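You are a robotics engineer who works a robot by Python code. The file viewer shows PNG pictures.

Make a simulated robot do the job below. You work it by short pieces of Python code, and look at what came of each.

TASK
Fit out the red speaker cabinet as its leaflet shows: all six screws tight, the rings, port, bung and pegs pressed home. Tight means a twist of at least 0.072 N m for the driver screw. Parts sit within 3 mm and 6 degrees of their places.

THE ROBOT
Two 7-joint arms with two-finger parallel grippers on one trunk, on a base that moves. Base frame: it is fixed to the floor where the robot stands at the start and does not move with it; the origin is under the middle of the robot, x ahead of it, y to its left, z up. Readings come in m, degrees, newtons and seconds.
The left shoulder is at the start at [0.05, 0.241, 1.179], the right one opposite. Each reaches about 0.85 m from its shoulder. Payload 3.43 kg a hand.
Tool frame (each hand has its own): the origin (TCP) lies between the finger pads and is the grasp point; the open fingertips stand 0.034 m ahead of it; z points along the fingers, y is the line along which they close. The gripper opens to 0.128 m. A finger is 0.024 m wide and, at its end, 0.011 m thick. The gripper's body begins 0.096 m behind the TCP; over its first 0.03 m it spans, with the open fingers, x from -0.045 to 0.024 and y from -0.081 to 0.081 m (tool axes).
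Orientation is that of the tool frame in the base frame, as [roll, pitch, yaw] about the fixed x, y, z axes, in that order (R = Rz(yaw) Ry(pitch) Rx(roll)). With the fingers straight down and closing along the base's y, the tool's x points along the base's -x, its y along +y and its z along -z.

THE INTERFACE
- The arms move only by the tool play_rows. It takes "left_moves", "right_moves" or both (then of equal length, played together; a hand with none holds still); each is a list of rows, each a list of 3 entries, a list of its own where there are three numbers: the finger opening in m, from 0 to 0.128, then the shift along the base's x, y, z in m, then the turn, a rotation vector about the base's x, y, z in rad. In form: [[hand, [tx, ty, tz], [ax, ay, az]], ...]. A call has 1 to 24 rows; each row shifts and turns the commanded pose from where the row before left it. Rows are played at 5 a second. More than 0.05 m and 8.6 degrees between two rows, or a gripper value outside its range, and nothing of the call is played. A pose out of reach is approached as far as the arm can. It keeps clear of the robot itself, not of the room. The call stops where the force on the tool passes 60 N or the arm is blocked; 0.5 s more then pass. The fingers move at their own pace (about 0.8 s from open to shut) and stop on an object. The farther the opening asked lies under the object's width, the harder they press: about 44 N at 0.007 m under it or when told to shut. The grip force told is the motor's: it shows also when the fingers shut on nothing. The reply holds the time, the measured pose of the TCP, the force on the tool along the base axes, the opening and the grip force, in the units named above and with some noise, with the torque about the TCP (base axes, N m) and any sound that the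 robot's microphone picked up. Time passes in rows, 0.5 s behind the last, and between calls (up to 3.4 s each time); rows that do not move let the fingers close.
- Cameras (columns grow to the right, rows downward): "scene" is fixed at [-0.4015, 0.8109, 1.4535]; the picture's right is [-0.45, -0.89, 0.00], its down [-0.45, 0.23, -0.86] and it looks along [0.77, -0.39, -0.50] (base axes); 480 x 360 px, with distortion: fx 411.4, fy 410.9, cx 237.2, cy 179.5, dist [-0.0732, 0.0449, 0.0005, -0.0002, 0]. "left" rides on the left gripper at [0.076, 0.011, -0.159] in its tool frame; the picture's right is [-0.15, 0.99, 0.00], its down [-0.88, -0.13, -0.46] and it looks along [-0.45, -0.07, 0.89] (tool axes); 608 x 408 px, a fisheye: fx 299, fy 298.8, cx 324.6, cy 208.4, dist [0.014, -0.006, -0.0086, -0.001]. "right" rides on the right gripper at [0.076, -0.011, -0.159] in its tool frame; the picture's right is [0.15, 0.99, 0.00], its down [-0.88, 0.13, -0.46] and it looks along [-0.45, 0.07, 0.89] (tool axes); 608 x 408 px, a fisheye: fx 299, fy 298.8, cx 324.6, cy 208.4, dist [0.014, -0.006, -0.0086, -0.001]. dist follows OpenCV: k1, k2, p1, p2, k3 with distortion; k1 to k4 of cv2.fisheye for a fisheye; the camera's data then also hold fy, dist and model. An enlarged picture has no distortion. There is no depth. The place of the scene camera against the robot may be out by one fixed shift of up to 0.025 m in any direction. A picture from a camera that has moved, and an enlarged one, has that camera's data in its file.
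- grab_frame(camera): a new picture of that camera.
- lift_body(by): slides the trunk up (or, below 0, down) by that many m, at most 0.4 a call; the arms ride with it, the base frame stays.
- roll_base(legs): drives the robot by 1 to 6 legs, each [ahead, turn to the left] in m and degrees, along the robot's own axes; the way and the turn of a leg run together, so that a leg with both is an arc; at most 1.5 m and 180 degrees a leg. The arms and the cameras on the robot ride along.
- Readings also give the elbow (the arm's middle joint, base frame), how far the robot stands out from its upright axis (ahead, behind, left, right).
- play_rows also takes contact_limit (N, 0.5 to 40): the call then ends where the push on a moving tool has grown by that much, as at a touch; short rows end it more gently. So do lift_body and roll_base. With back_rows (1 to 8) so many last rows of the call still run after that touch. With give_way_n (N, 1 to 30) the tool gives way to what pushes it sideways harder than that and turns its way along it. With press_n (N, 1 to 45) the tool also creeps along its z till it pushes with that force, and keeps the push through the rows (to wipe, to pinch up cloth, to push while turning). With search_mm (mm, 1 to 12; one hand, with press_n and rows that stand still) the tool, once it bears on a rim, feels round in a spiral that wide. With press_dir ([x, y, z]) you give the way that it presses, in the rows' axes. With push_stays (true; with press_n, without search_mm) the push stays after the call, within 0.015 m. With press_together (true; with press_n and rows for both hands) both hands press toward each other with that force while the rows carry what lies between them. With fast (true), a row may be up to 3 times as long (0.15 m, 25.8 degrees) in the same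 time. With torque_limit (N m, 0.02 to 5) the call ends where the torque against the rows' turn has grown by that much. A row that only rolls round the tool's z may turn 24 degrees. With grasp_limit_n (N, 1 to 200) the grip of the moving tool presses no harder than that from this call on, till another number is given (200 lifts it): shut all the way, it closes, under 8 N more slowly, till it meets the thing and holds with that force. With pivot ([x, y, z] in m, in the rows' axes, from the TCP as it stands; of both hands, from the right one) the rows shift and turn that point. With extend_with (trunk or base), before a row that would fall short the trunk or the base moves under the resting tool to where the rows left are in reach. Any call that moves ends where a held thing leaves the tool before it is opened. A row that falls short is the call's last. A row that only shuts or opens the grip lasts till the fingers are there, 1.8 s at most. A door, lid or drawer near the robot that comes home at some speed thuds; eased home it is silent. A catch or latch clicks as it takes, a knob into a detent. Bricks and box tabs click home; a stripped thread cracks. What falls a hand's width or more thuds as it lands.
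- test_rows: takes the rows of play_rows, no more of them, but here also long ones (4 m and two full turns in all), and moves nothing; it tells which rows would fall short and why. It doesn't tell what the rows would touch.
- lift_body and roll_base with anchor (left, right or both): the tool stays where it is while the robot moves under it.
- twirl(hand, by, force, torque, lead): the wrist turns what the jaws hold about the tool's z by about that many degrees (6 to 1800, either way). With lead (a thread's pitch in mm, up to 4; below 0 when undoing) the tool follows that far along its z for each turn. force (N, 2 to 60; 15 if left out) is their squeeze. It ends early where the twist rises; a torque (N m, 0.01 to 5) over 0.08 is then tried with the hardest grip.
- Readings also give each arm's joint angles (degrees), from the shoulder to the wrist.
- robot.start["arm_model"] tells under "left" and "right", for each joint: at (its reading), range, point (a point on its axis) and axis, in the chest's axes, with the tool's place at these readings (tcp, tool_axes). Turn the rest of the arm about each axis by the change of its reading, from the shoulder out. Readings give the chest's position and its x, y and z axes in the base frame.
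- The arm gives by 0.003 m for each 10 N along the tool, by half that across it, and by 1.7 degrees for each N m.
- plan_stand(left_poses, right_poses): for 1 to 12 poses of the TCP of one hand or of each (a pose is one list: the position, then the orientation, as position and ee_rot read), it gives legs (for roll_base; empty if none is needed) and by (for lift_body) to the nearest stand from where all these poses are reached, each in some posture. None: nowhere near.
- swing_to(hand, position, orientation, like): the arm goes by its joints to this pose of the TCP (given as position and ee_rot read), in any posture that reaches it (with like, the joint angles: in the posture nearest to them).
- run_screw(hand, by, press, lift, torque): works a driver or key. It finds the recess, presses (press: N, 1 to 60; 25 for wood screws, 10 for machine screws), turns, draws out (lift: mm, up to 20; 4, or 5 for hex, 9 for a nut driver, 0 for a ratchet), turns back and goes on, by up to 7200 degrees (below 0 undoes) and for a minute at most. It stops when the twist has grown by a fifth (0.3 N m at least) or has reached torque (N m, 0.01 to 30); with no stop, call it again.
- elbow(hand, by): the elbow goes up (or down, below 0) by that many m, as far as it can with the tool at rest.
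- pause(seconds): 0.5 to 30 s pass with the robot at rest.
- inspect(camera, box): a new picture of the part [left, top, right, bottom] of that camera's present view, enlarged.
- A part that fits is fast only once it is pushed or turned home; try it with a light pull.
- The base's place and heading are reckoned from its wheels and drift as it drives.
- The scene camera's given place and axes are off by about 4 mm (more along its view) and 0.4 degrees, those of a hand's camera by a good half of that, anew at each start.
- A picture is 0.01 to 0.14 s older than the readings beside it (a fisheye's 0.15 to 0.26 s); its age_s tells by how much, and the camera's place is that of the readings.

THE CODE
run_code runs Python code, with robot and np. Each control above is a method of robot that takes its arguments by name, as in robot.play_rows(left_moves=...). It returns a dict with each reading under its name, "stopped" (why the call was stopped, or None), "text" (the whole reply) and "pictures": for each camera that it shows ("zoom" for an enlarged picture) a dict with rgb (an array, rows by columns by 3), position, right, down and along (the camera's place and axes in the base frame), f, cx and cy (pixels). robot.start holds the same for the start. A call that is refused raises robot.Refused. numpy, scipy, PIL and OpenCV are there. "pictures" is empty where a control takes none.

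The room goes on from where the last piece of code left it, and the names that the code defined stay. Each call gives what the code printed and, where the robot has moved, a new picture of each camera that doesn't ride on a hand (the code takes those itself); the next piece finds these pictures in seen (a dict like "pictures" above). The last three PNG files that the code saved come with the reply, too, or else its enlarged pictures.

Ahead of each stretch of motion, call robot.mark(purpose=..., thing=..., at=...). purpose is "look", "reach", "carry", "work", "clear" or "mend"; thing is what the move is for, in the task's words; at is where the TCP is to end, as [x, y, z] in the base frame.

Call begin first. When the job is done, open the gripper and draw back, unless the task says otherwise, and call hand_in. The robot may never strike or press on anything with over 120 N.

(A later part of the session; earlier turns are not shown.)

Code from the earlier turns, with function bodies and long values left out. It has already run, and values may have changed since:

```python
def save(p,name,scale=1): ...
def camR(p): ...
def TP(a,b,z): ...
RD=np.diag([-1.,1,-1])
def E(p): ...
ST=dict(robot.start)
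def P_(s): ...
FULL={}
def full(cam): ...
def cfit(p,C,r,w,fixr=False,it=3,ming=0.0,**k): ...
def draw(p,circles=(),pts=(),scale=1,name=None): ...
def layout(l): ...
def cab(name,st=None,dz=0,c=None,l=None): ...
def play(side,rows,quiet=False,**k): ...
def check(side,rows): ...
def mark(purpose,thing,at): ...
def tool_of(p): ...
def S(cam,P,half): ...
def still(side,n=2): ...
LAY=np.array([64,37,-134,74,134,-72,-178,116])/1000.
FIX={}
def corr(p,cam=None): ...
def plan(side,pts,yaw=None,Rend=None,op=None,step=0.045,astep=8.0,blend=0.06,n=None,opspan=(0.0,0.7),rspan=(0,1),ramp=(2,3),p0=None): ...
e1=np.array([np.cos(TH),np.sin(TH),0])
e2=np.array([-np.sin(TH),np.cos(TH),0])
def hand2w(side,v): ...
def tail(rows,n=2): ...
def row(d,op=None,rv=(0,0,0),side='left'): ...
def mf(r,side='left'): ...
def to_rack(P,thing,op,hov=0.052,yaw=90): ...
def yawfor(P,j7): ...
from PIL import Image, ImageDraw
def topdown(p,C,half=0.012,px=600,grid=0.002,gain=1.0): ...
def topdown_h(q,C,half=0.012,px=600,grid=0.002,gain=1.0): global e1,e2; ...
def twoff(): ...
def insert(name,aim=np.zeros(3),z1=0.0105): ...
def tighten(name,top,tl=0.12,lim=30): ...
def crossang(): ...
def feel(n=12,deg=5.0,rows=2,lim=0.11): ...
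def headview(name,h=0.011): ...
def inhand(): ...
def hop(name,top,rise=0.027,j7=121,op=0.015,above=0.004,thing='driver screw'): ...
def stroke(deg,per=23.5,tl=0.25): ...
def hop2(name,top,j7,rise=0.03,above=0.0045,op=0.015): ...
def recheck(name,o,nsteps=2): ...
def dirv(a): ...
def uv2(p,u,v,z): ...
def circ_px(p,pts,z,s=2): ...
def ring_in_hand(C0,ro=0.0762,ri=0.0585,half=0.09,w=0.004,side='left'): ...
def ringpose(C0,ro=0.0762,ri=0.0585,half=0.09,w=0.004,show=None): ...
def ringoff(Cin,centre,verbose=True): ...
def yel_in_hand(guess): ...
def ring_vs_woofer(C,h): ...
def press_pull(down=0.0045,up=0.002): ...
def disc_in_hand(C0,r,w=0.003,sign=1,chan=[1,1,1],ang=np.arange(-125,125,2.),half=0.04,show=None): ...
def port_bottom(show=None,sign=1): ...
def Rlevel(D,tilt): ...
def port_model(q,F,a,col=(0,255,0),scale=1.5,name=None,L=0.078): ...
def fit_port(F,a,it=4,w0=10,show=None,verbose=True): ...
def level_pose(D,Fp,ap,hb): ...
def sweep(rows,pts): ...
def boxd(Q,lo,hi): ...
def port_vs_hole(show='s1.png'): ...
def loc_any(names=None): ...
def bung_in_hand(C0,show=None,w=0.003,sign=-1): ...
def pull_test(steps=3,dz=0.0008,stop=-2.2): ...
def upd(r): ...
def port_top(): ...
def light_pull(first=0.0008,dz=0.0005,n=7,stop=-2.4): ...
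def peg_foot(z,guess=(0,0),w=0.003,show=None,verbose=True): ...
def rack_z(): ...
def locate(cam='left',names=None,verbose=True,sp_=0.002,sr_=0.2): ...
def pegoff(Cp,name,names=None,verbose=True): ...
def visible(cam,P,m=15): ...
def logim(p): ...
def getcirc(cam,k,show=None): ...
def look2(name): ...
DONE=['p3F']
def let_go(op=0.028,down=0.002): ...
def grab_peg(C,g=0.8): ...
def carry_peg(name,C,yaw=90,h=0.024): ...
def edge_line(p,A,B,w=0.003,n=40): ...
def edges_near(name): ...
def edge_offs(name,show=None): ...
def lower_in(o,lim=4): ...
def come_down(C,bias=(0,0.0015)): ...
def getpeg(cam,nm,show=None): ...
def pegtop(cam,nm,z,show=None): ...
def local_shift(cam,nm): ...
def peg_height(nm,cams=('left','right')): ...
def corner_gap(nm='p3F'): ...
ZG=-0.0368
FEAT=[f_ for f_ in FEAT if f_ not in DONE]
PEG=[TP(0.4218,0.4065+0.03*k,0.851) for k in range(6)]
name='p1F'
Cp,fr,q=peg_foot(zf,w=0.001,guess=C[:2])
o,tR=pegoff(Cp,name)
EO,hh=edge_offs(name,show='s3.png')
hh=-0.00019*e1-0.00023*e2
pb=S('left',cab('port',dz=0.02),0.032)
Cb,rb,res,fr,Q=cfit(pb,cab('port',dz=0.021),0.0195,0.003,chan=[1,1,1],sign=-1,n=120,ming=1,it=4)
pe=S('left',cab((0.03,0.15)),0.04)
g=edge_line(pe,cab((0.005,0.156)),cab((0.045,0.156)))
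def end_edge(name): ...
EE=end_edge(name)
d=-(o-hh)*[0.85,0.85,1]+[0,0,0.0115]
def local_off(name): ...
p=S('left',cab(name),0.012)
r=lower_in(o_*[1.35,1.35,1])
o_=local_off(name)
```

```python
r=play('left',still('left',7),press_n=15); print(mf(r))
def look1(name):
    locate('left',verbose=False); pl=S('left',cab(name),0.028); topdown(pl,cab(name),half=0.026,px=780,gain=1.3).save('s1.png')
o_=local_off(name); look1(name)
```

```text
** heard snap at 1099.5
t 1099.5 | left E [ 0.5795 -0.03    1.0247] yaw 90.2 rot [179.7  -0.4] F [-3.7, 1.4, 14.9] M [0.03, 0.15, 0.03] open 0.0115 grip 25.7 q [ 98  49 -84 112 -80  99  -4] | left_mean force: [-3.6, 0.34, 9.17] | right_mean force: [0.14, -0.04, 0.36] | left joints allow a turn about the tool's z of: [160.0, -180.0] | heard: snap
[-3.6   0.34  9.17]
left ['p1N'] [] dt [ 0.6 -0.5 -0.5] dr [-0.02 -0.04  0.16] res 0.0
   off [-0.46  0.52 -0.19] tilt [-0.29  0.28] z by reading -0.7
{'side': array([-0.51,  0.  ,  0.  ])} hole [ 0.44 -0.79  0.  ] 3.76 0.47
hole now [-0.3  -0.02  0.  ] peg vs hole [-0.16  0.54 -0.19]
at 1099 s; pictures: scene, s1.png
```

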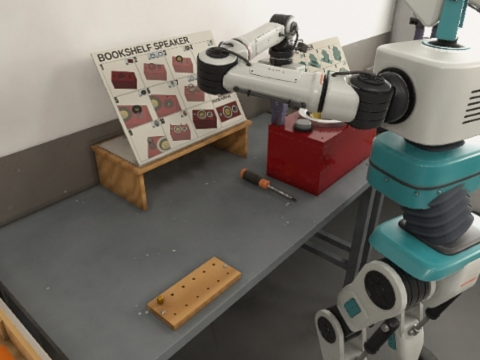

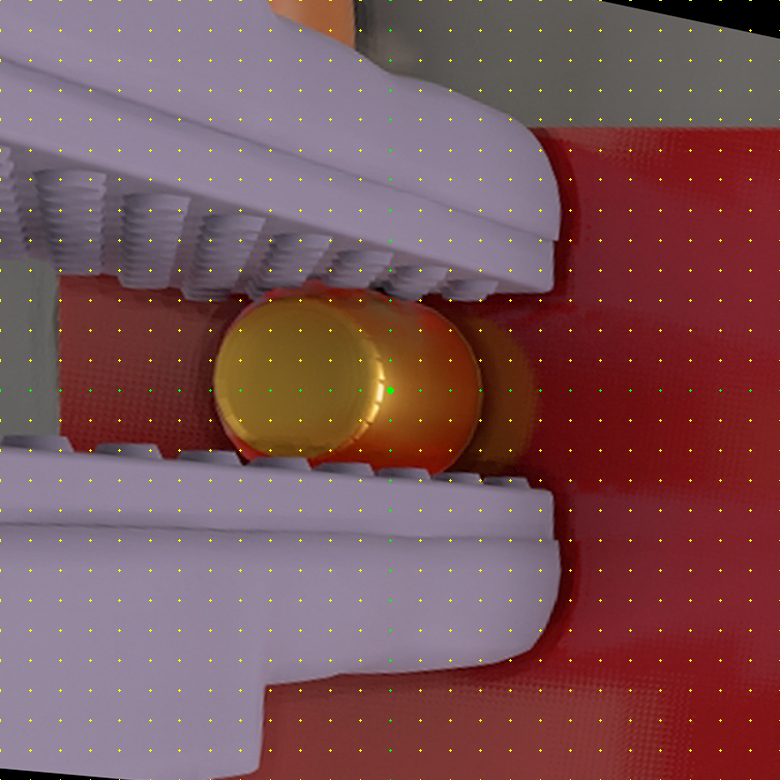

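```python
def light_pull2(first=0.0068,dz=0.001,n=6,stop=-2.4,lat=(0,0)):
    for i in range(n):
        r=play('left',tail([row([lat[0],lat[1],first] if i==0 else [0,0,dz])],3),quiet=True); F=mf(r); print('  pull',F,r.get('heard') or '')
        if r.get('heard'): return False
        if F[2]<stop: return True
    return False
ok=light_pull2(first=0.0068,lat=(-0.0006,0.0002)); print(ok)
o_=local_off(name); look1(name)
```

```text
pull [-2.74 -1.06 -0.2 ] 
  pull [-1.49 -2.44  0.05] 
  pull [-1.73 -2.46 -2.13] 
  pull [-0.57 -2.91 -4.61] 
True
left ['p1N'] [] dt [ 0.7  0.3 -0.6] dr [ 0.01 -0.04 -0.18] res 0.0
   off [-0.62 -0.02 -0.58] tilt [-0.47  0.53] z by reading -0.6
{'side': array([-0.73,  0.  ,  0.  ])} hole [0.27 0.83 0.  ] 3.68 0.46
hole now [-0.52 -0.44  0.  ] peg vs hole [-0.1   0.41 -0.58]
at 1103 s; pictures: scene, s1.png
```

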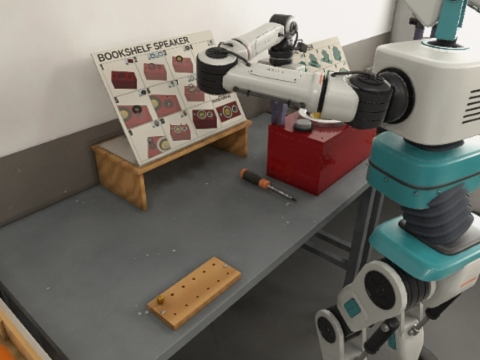

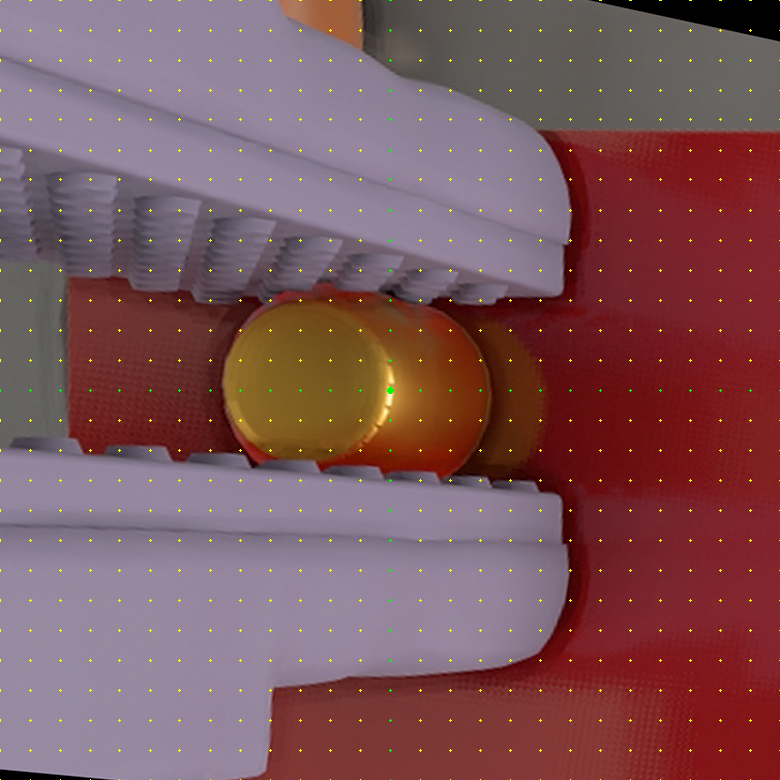

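```python
DONE.append('p1F'); FEAT=[f_ for f_ in FEAT if f_ not in DONE]
let_go(down=0.0022)
k=5
r=to_rack(PEG[k],'gold peg',0.028,hov=0.048); print(r['stopped'])
z0=rack_z(); print(z0); C,fr,q=peg_foot(z0+0.0019,show='s1.png')
print(np.round(E(P_('left')+hand2w('left',C)),4))
```

```text
open 0.0278 [-0.8, 0.4, -0.6]
t 1108.0 | left E [0.4215 0.5563 0.8982] yaw 90.1 rot [-179.9   -0.2] F [0.8, -0.3, 0.6] M [0.02, 0.02, 0.01] open 0.0278 grip 0.2 q [  90  134  -98   91  -90   82 -112] | left_mean force: [-0.05, -0.07, -0.16] | right_mean force: [0.16, -0.33, 0.33] | left joints allow a turn about the tool's z of: [60.0, -280.0]
None
-0.06465569891680578
foot [  1.09  -0.64 -62.76] res 0.02 fr 1.00 free r 6.44
[0.4223 0.5572 0.8354]
at 1108 s; pictures: scene, s1.png
```

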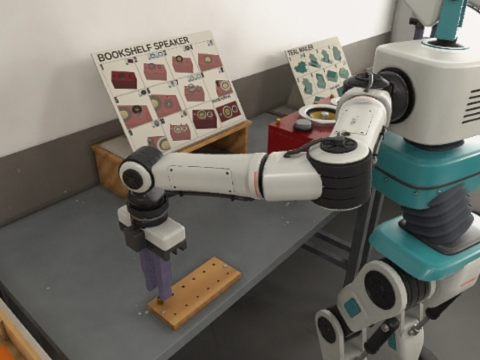

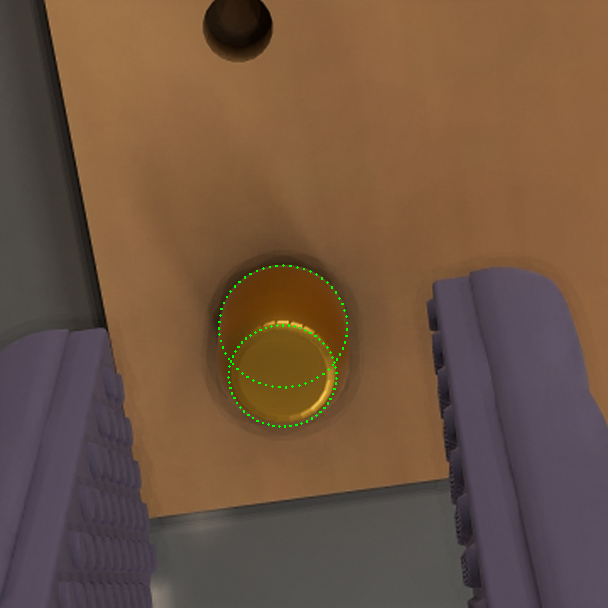

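```python
q=robot.inspect(camera='scene',box=[145,285,199,325])['pictures']['zoom']; save(q,'s1.png',2)
q=robot.inspect(camera='scene',box=[215,258,239,276])['pictures']['zoom']; save(q,'s2.png',1.5)
```

```text
at 1108 s; pictures: s1.png, s2.png
```

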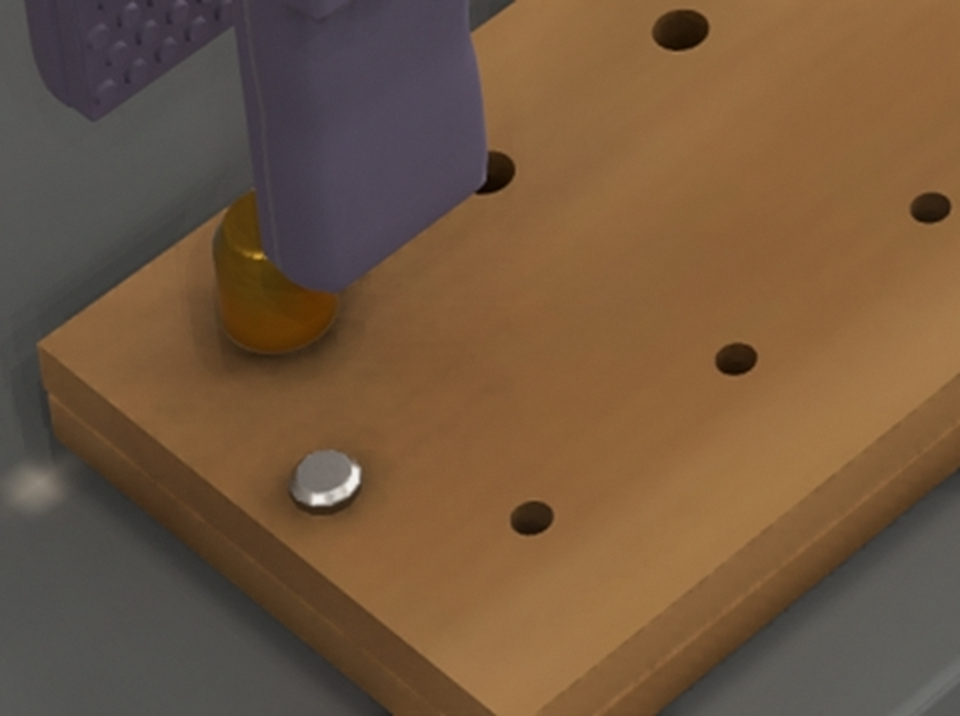

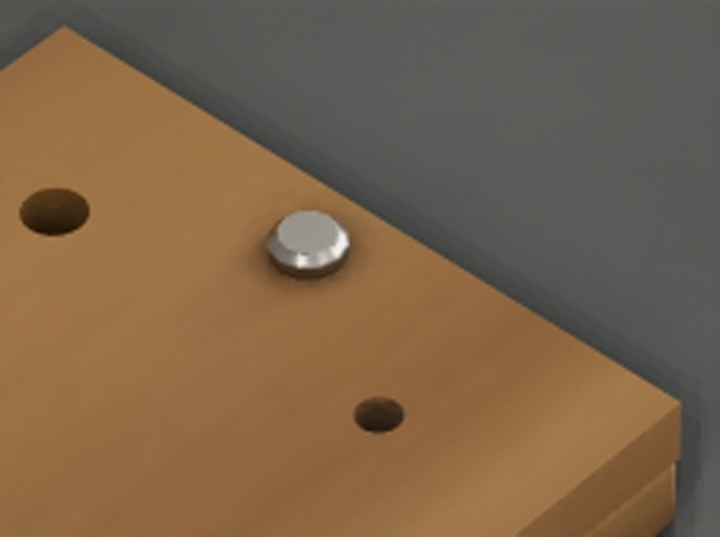

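```python
d=hand2w('left',[C[0]-0.0,C[1]+0.0003,0]); d[2]=C[2]-ZG; lat=d*[1,1,0]; dz=d*[0,0,1]
r=play('left',tail([row(lat*0.7+dz*0.3,op=0.020),row(lat*0.3+dz*0.35,op=0.020),row(dz*0.25,op=0.020),row(dz*0.1,op=0.020)],3),quiet=True); assert not r['stopped']; print(mf(r),ST['left_opening'])
z0=rack_z(); C,fr,q=peg_foot(z0+0.0019,show='s1.png')
assert fr>0.75 and np.abs(C[:2]).max()<0.003
zf=grab_peg(C); print(zf, np.round(E(P_('left')),4))
C,fr,q=peg_foot(zf,w=0.001,guess=(C[0]*0.3,0),show='s2.png')
```

```text
[-0.04  0.36  0.19] 0.0196
foot [ -1.37   0.1  -35.55] res 0.03 fr 1.00 free r 6.42
opening 0.0119 24.5 [0.3, 0.8, -0.3]
-0.037321427534330556 [0.4215 0.559  0.8733]
foot [ -0.61  -0.16 -37.32] res 0.04 fr 0.89 free r 6.30
at 1111 s; pictures: scene, s1.png, s2.png
```

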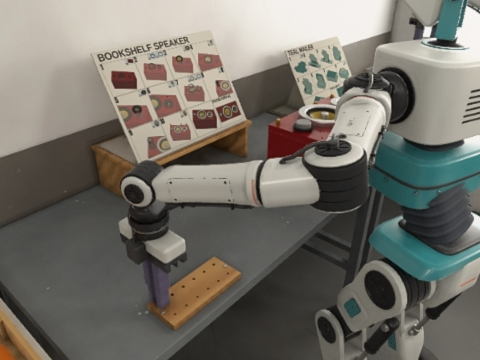

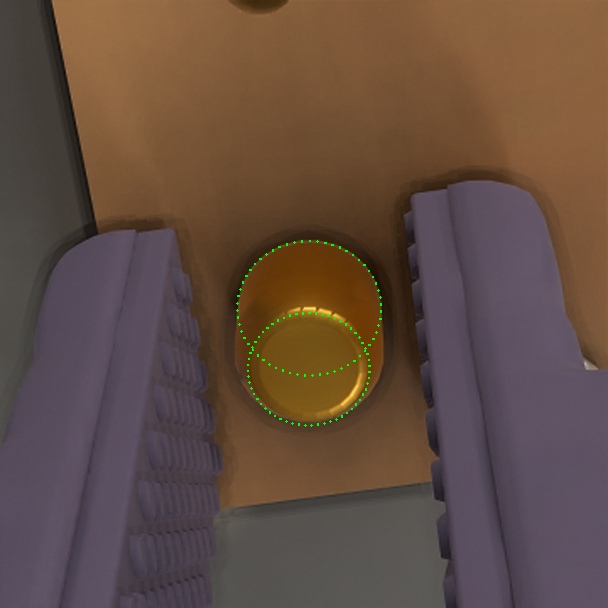

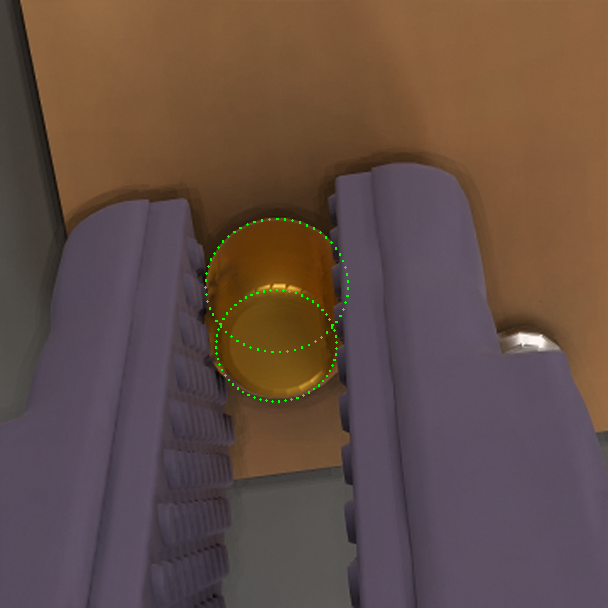

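```python
name='p1N'
r=carry_peg(name,C,yaw=90,h=0.027)
Cp,fr,q=peg_foot(zf,w=0.001,guess=C[:2])
save(full('left'),'s2.png',1.5)
def edge_locate(name,verbose=True):
    FIX.pop('left',None); u,v=layout(LAY)[name]; su=np.sign(u)
    p=S('left',cab(name)-0.012*e2,0.03); g1=edge_line(p,cab((su*0.092,v-0.04)),cab((su*0.092,v-0.012)),w=0.005)
    pe=S('left',cab((su*0.03,0.15)),0.04); g2=edge_line(pe,cab((su*0.0,0.156)),cab((su*0.038,0.156)),w=0.005)
    sh=g1[1]*g1[2]+g2[1]*g2[2]; f=FULL['left']; g=corr(f,'left')
    FIX['left']=(np.array(f['position']),np.array(g['position'])-sh,camR(g),np.array(f['right']))
    tp,tR=tool_of(corr(f,'left')); o=tp+tR@RD@Cp-cab(name)
    if verbose: print('edges shift',np.round(E(sh)*1000,2),len(g1[0]),len(g2[0]),'off',np.round(E(o)*1000,2),'tilt',np.round(np.degrees(E(np.cross([0,0,-1],tR[:,2])))[:2],2),'z by reading %.1f'%((P_('left')[2]+Cp[2]-cab(name)[2])*1000))
    return o
o=edge_locate(name)
p=S('left',cab(name),0.012); topdown(p,cab(name),half=0.008,px=640,grid=0.001,gain=1.8).save('s1.png')
```

```text
t 1116.8 | left E [ 0.4322 -0.0296  1.0533] yaw 90.2 rot [179.9   0.1] F [0.8, -0.9, 0.1] M [-0.02, -0.02, -0.01] open 0.0119 grip 24.0 q [102  44 -75 136 -66 100  26] | left_mean force: [0.11, 0.19, -0.18] | right_mean force: [-0.12, -0.49, 0.0] | left joints allow a turn about the tool's z of: [200.0, -180.0]
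foot [ -0.85  -0.26 -37.32] res 0.11 fr 0.80 free r 5.90
edges shift [-1.01 -0.52  0.  ] 40 21 off [ 1.46 -1.07 27.98] tilt [0.22 0.13] z by reading 27.1
at 1117 s; pictures: scene, s2.png, s1.png
```

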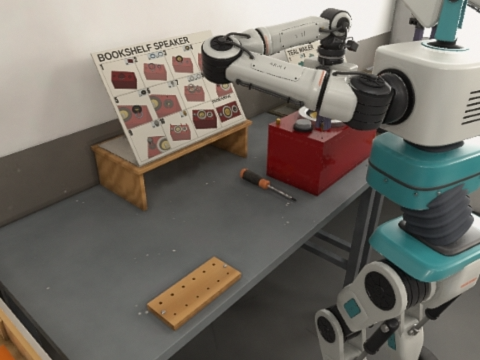

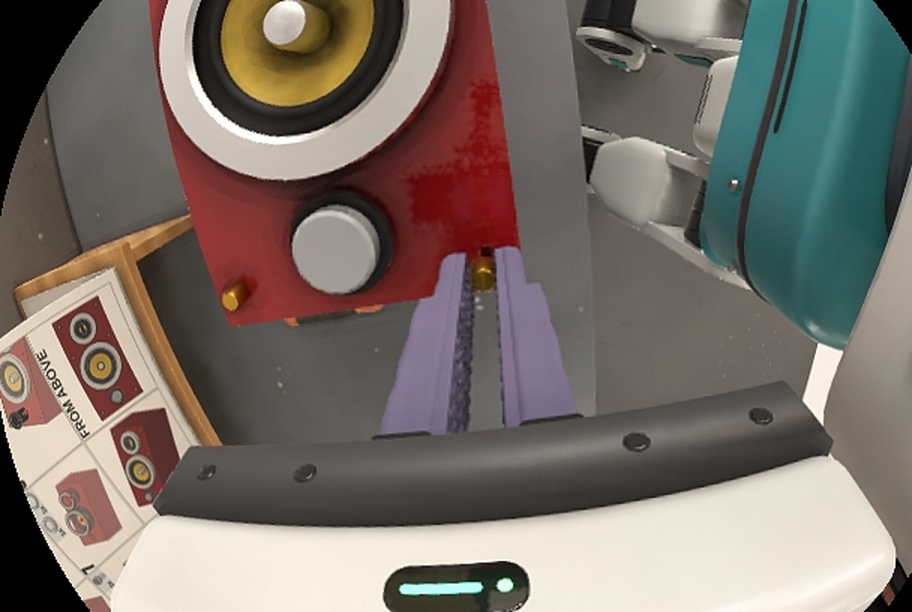

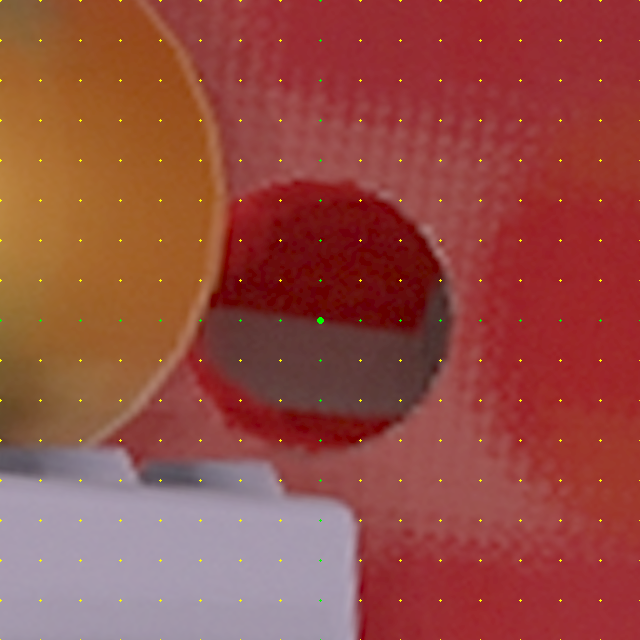

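```python
hh=0.00014*e1+0.00008*e2
d=-(o-hh)*[0.65,0.65,0]+[0,0,-0.016]
r=play('left',tail([row(d*[0.7,0.7,0.4]),row(d*[0.3,0.3,0.4]),row(d*[0,0,0.2])],3),contact_limit=3,quiet=True); print(r['stopped'],mf(r))
o=edge_locate(name)
p=S('left',cab(name),0.012); topdown(p,cab(name),half=0.008,px=640,grid=0.001,gain=1.8).save('s1.png')
```

```text
None [-0.08 -0.16 -0.11]
edges shift [-0.75 -1.94  0.  ] 40 32 off [ 0.83  0.16 10.56] tilt [0.2 0.1] z by reading 10.9
at 1118 s; pictures: scene, s1.png
```

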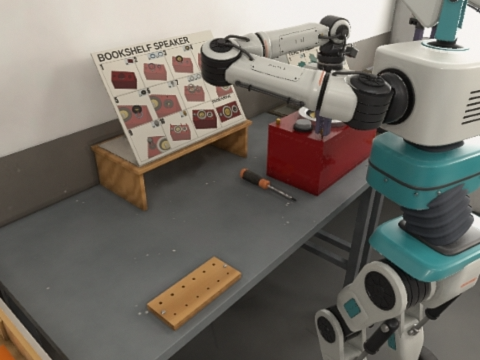

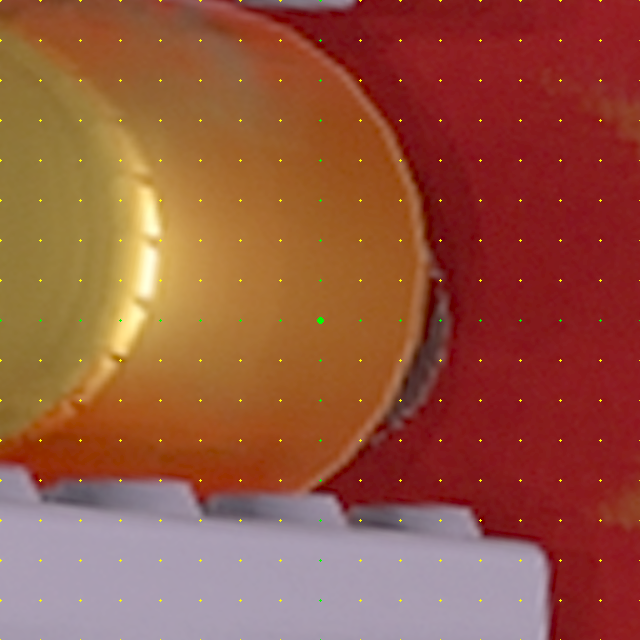

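```python
r=lower_in((o-hh)*[1.3,1.3,1])
o=edge_locate(name)
pl=S('left',cab(name),0.028); topdown(pl,cab(name),half=0.026,px=780,gain=1.3).save('s1.png')
```

```text
stopped in row 4 (left hand): the force on the tool changed by as much as was asked; the commanded pose now lies on the row's line, as far along as the tool got [-0.1  1.3 -0.3] [-0.02, 0.0, 0.0]
edges shift [-0.66 -0.27  0.  ] 40 37 off [ 0.09 -0.29  6.85] tilt [0.19 0.08] z by reading 6.1
at 1120 s; pictures: scene, s1.png
```

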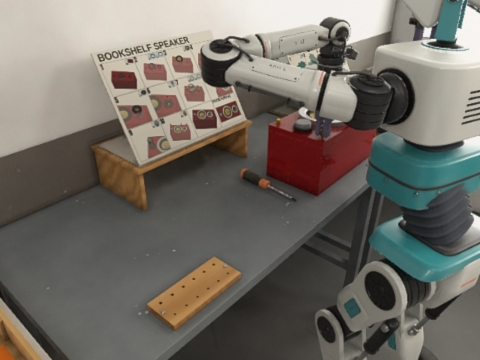

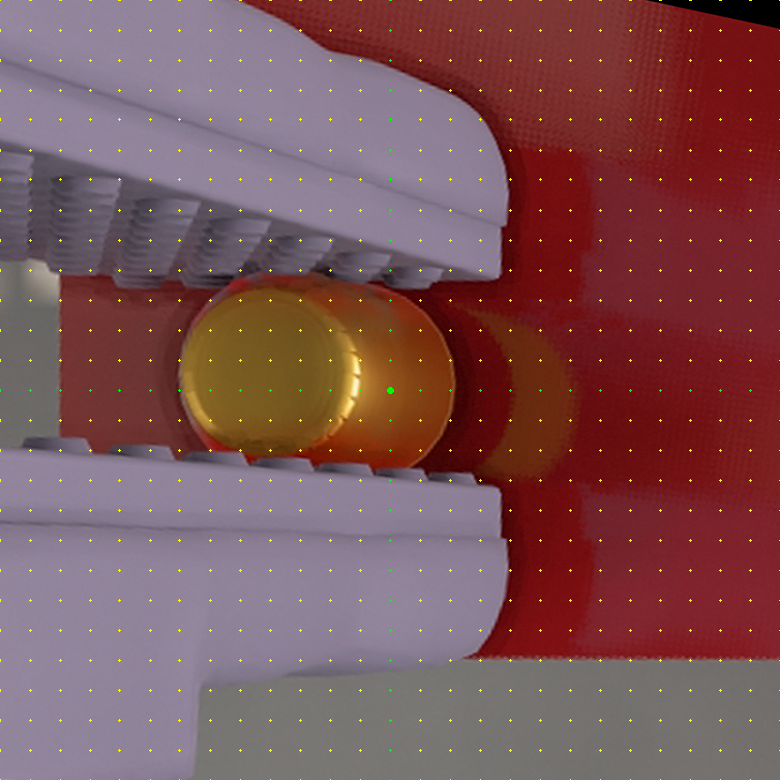

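```python
r=play('left',still('left',7),press_n=15); print(mf(r))
o=edge_locate(name)
pl=S('left',cab(name),0.028); topdown(pl,cab(name),half=0.026,px=780,gain=1.3).save('s1.png')
```

```text
** heard snap at 1121.3
t 1121.3 | left E [ 0.4298 -0.0288  1.0265] yaw 90.3 rot [-179.8    0.3] F [0.0, 5.1, 12.9] M [0.09, -0.03, 0.01] open 0.0119 grip 23.6 q [100  44 -78 138 -72  97  26] | left_mean force: [0.54, 3.18, 8.68] | right_mean force: [0.03, 0.12, 0.0] | left joints allow a turn about the tool's z of: [200.0, -150.0] | heard: snap
[0.54 3.18 8.68]
edges shift [-2.24 -0.18  0.  ] 40 38 off [ 0.09  0.18 -0.21] tilt [ 0.26 -0.19] z by reading 0.3
at 1121 s; pictures: scene, s1.png
```

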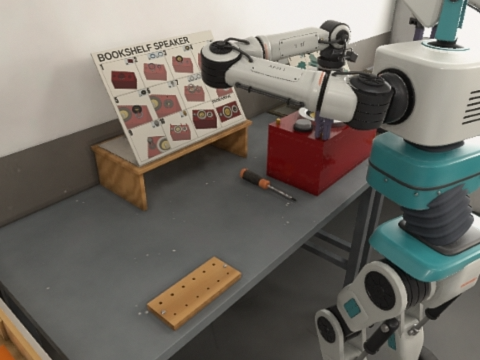

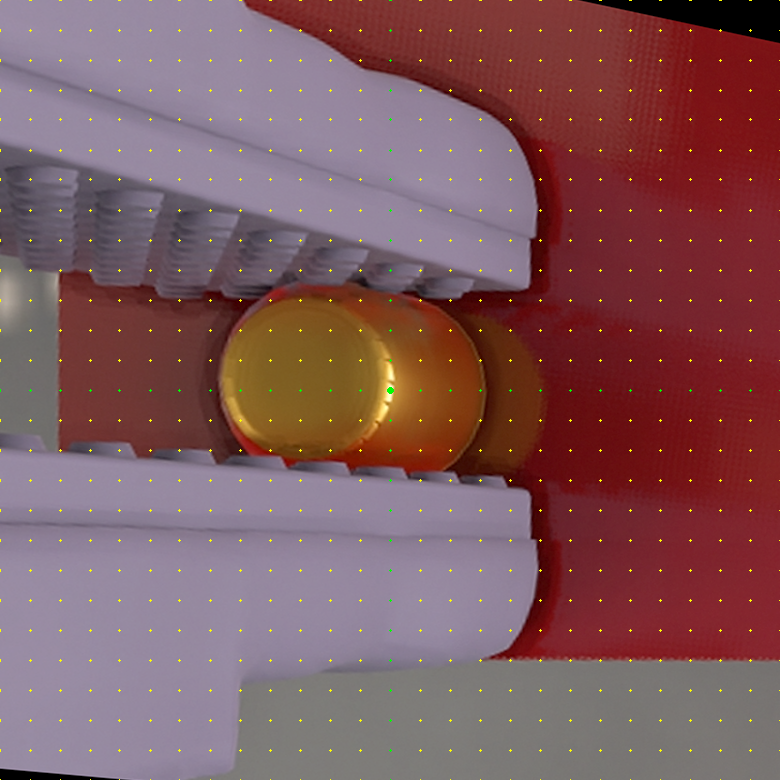

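```python
ok=light_pull2(first=0.0066,lat=(0.0,0.0008)); print(ok)
o=edge_locate(name)
pl=S('left',cab(name),0.028); topdown(pl,cab(name),half=0.026,px=780,gain=1.3).save('s1.png')
```

```text
pull [ 1.94 -0.83 -3.21] 
True
edges shift [-0.02  0.14  0.  ] 40 36 off [ 0.23  0.2  -0.19] tilt [0.16 0.06] z by reading 0.3
at 1122 s; pictures: scene, s1.png
```

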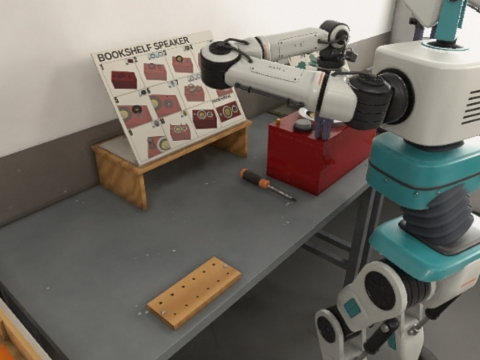

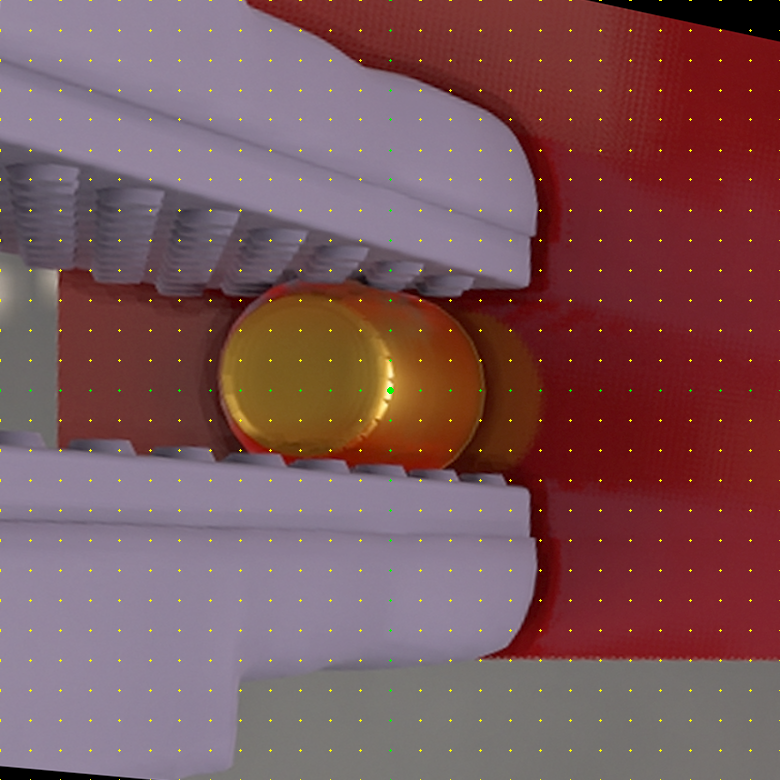

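```python
ok=light_pull2(first=0.0005,dz=0.0004,n=3,stop=-3.9); print(ok)
o=edge_locate(name)
pl=S('left',cab(name),0.028); topdown(pl,cab(name),half=0.026,px=780,gain=1.3).save('s1.png')
```

```text
pull [ 2.17 -1.07 -3.11] 
  pull [ 2.58 -1.61 -5.9 ] 
True
edges shift [-0.04  0.04  0.  ] 40 36 off [ 0.22  0.35 -0.21] tilt [0.14 0.08] z by reading 0.3
at 1124 s; pictures: scene, s1.png
```

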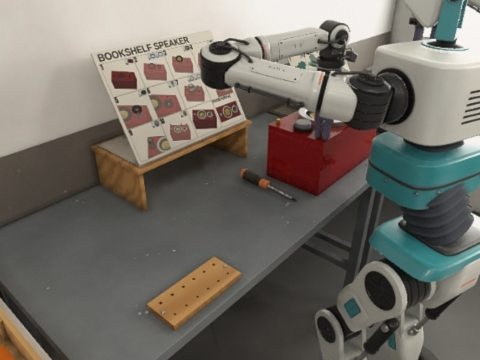

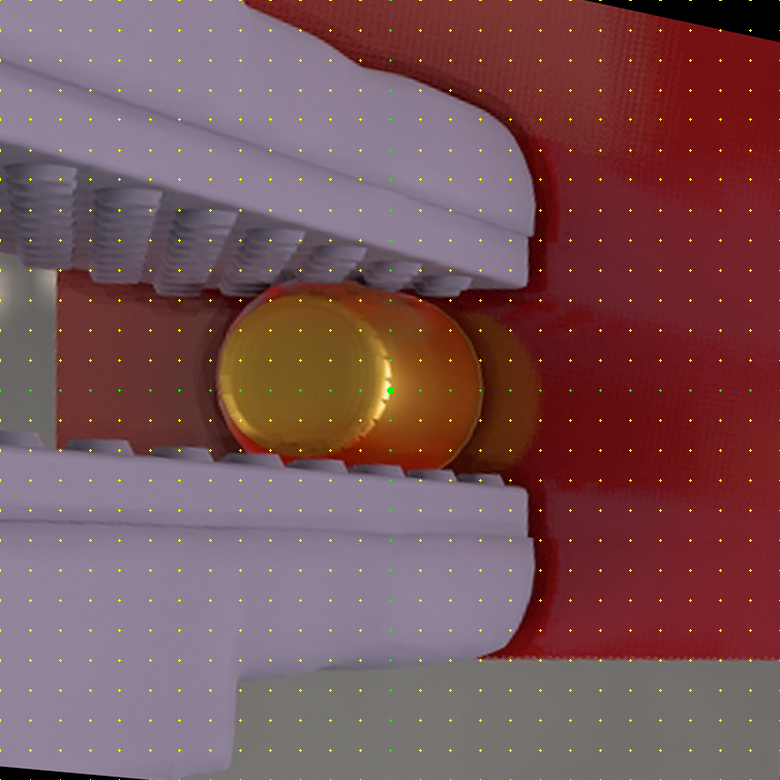

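```python
DONE.append('p1N'); FEAT=[]
tgt=TP(0.45,0.30,1.08)
mark('clear','gold peg',tgt)
r=play('left',[row([0,0,-0.0016]),row([0,0,0],op=0.028),row([0,0,0],op=0.028)],quiet=True); print(ST['left_opening'],ST['left_ft_force'])
p0=P_('left')
rows=plan('left',[p0+[0,0,0.06],tgt],op=0.06,blend=0.08,ramp=(2,3),step=0.045,opspan=(0.3,1))
assert check('left',rows)
r=play('left',tail(rows,2))
q=robot.inspect(camera='scene',box=[262,85,382,175])['pictures']['zoom']; save(q,'s1.png',2)
save(full('right'),'s2.png',1.6)
save(full('left'),'s3.png',1.3)
```

```text
0.0279 [-0.1, -0.4, 0.2]
t 1127.8 | left E [0.4497 0.3018 1.0785] yaw 90.1 rot [179.7  -0.1] F [-1.1, -0.5, 0.5] M [0.05, 0.0, 0.03] open 0.0599 grip 0.0 q [ 81 124 -53 131 -66 108 -57] | left_mean force: [0.0, 0.17, 0.0] | right_mean force: [0.11, -0.04, -0.1] | left joints allow a turn about the tool's z of: [110.0, -240.0]
at 1128 s; pictures: scene, s1.png, s2.png, s3.png
```

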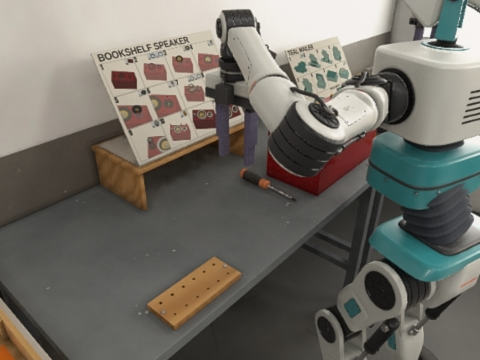

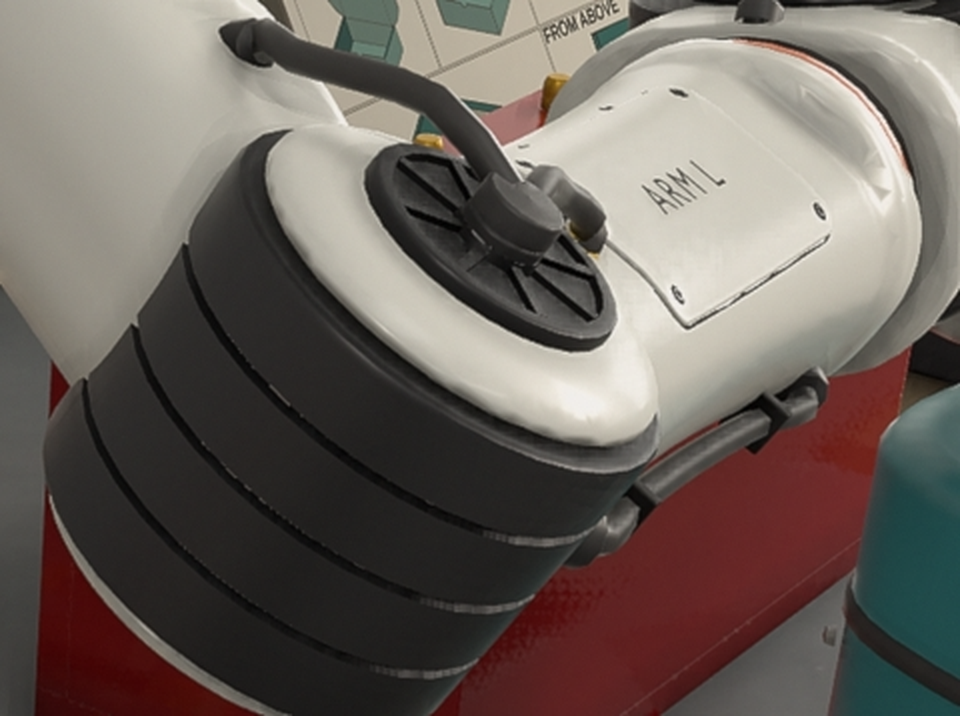

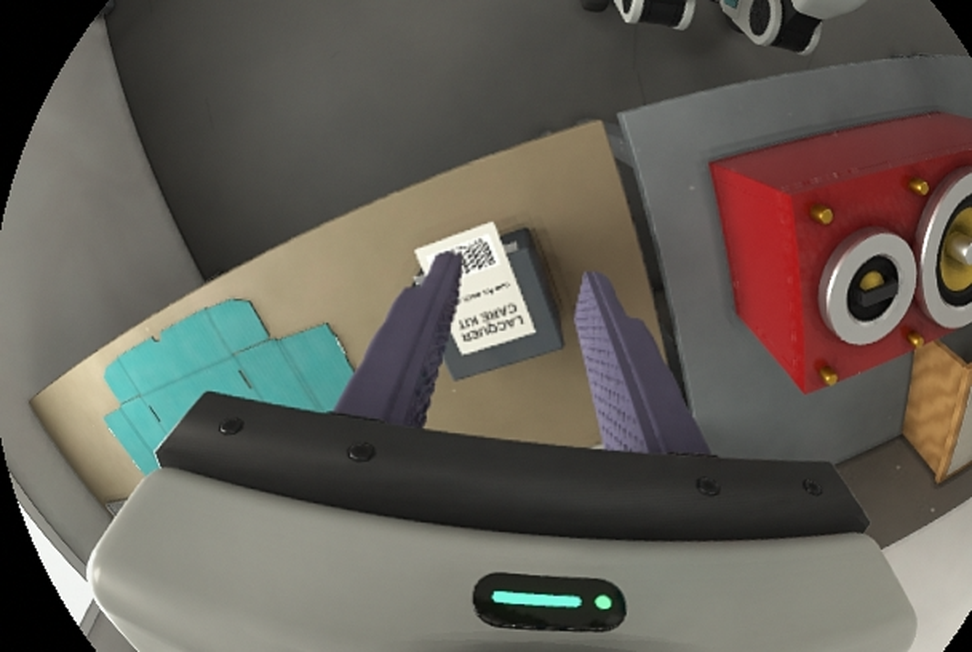

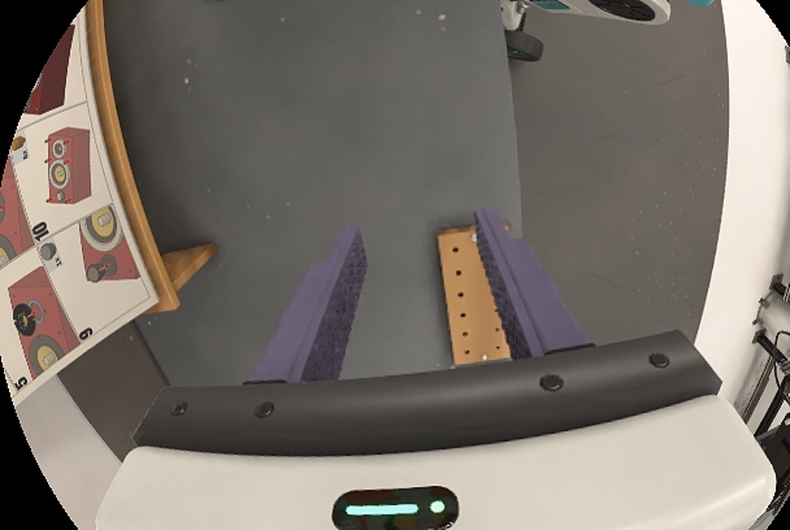

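```python
p=S('scene',cab('p1N',dz=0.007),0.02); a=draw(p,[(cab('p1N'),0.0065),(cab('p1N',dz=0.014),0.005)],scale=1.5)
p=S('scene',cab('p1F',dz=0.007),0.02); b=draw(p,[(cab('p1F'),0.0065),(cab('p1F',dz=0.014),0.005)],scale=1.5)
p=S('scene',cab('p2F',dz=0.007),0.02); c_=draw(p,[(cab('p2F'),0.0065),(cab('p2F',dz=0.014),0.005)],scale=1.5)
Image.fromarray(np.hstack([np.asarray(x)[:530,120:600] for x in (a,b,c_)])).save('s1.png')
locate('right')
for nm in ['p3F','p3N','p2F','p2N']:
    C1,r1,res,fr_,p=pegtop('right',nm,0.014); sh,got=local_shift('right',nm); d=C1-p['position']; print(nm,np.round(E(C1-sh-cab(nm))*1000,2),got,np.round(E(d/-d[2])[:2],2),round(fr_,2))
q=robot.inspect(camera='right',box=[470,90,608,260])['pictures']['zoom']; save(q,'s2.png',1.6)
print(ST['left_elbow'])
```

```text
right [] [('T', 102)] dt [0.5 2.4 0.1] dr [ 0.03 -0.01  0.3 ] res 0.0
p3F [ 0.22  0.07 14.  ] [True, True] [0.93 0.63] 0.88
p3N [-0.05 -0.36 14.  ] [True, True] [0.43 0.63] 0.82
p2F [-0.12  0.21 14.  ] [True] [0.93 0.99] 0.95
p2N [-0.01 -0.   14.  ] [True] [0.43 0.99] 0.96
[0.027, 0.4822, 1.2167]
at 1128 s; pictures: s1.png, s2.png
```

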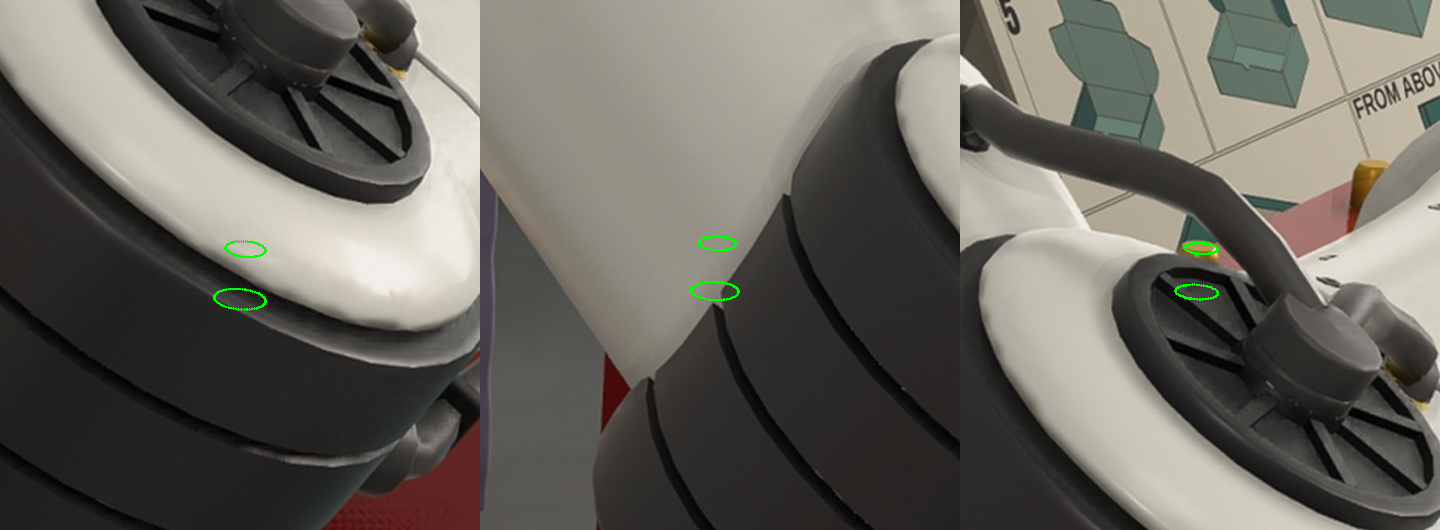

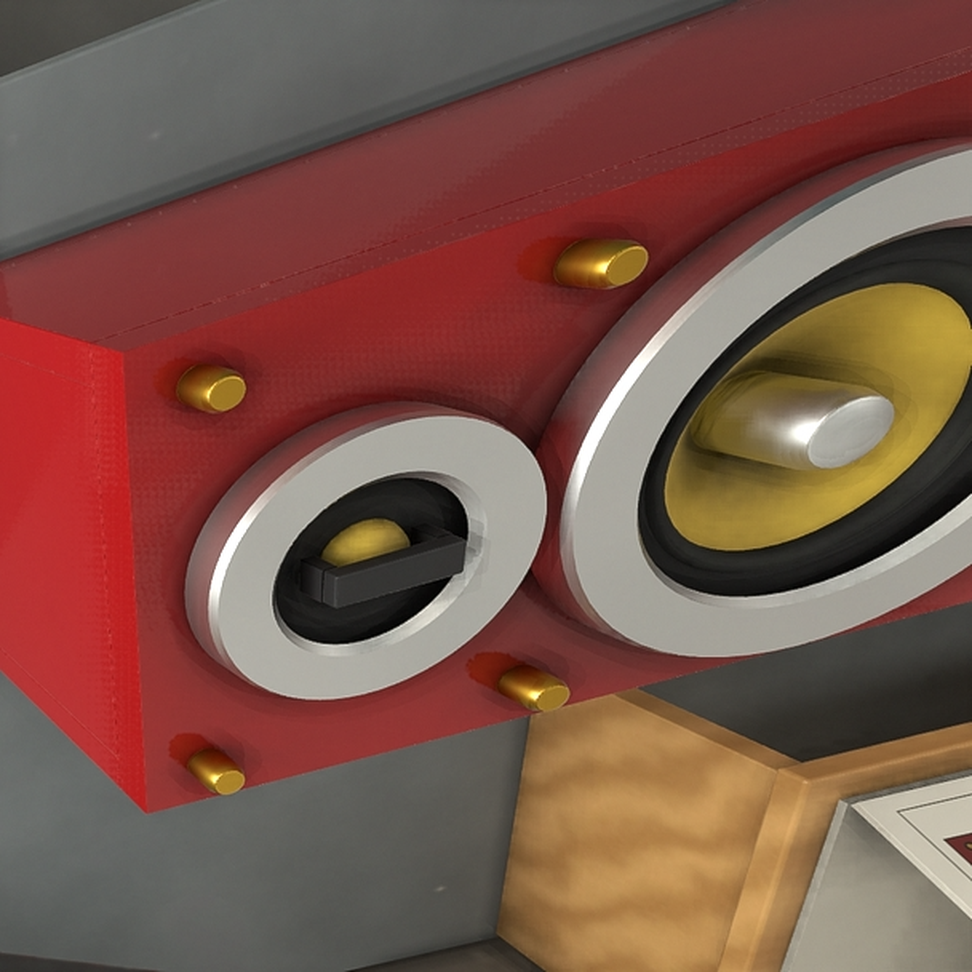

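```python
tgt=TP(0.44,0.44,0.935); mark('look','red speaker cabinet',tgt)
rows=plan('left',[tgt],ramp=(2,2),step=0.045); assert check('left',rows)
r=play('left',tail(rows,2))
q=robot.inspect(camera='scene',box=[262,92,352,160])['pictures']['zoom']; save(q,'s1.png',2.2)
ims=[]
for nm in ('p1N','p1F'):
    p=S('scene',cab(nm,dz=0.007),0.02); ims.append(np.asarray(draw(p,[(cab(nm),0.0065),(cab(nm,dz=0.014),0.005)],scale=1.5))[:530,100:620])
Image.fromarray(np.hstack(ims)).save('s2.png')
save(full('scene'),'s3.png',2)
```

```text
t 1129.7 | left E [0.4423 0.4396 0.9373] yaw 90.1 rot [179.8  -0.1] F [-0.2, 0.2, 0.9] M [0.01, -0.01, 0.01] open 0.0599 grip 0.1 q [ 78 136 -88 116 -85  81 -90] | left_mean force: [0.29, 0.34, -0.52] | right_mean force: [-0.28, -0.04, 0.15] | left joints allow a turn about the tool's z of: [80.0, -260.0]
at 1130 s; pictures: scene, s1.png, s2.png, s3.png
```

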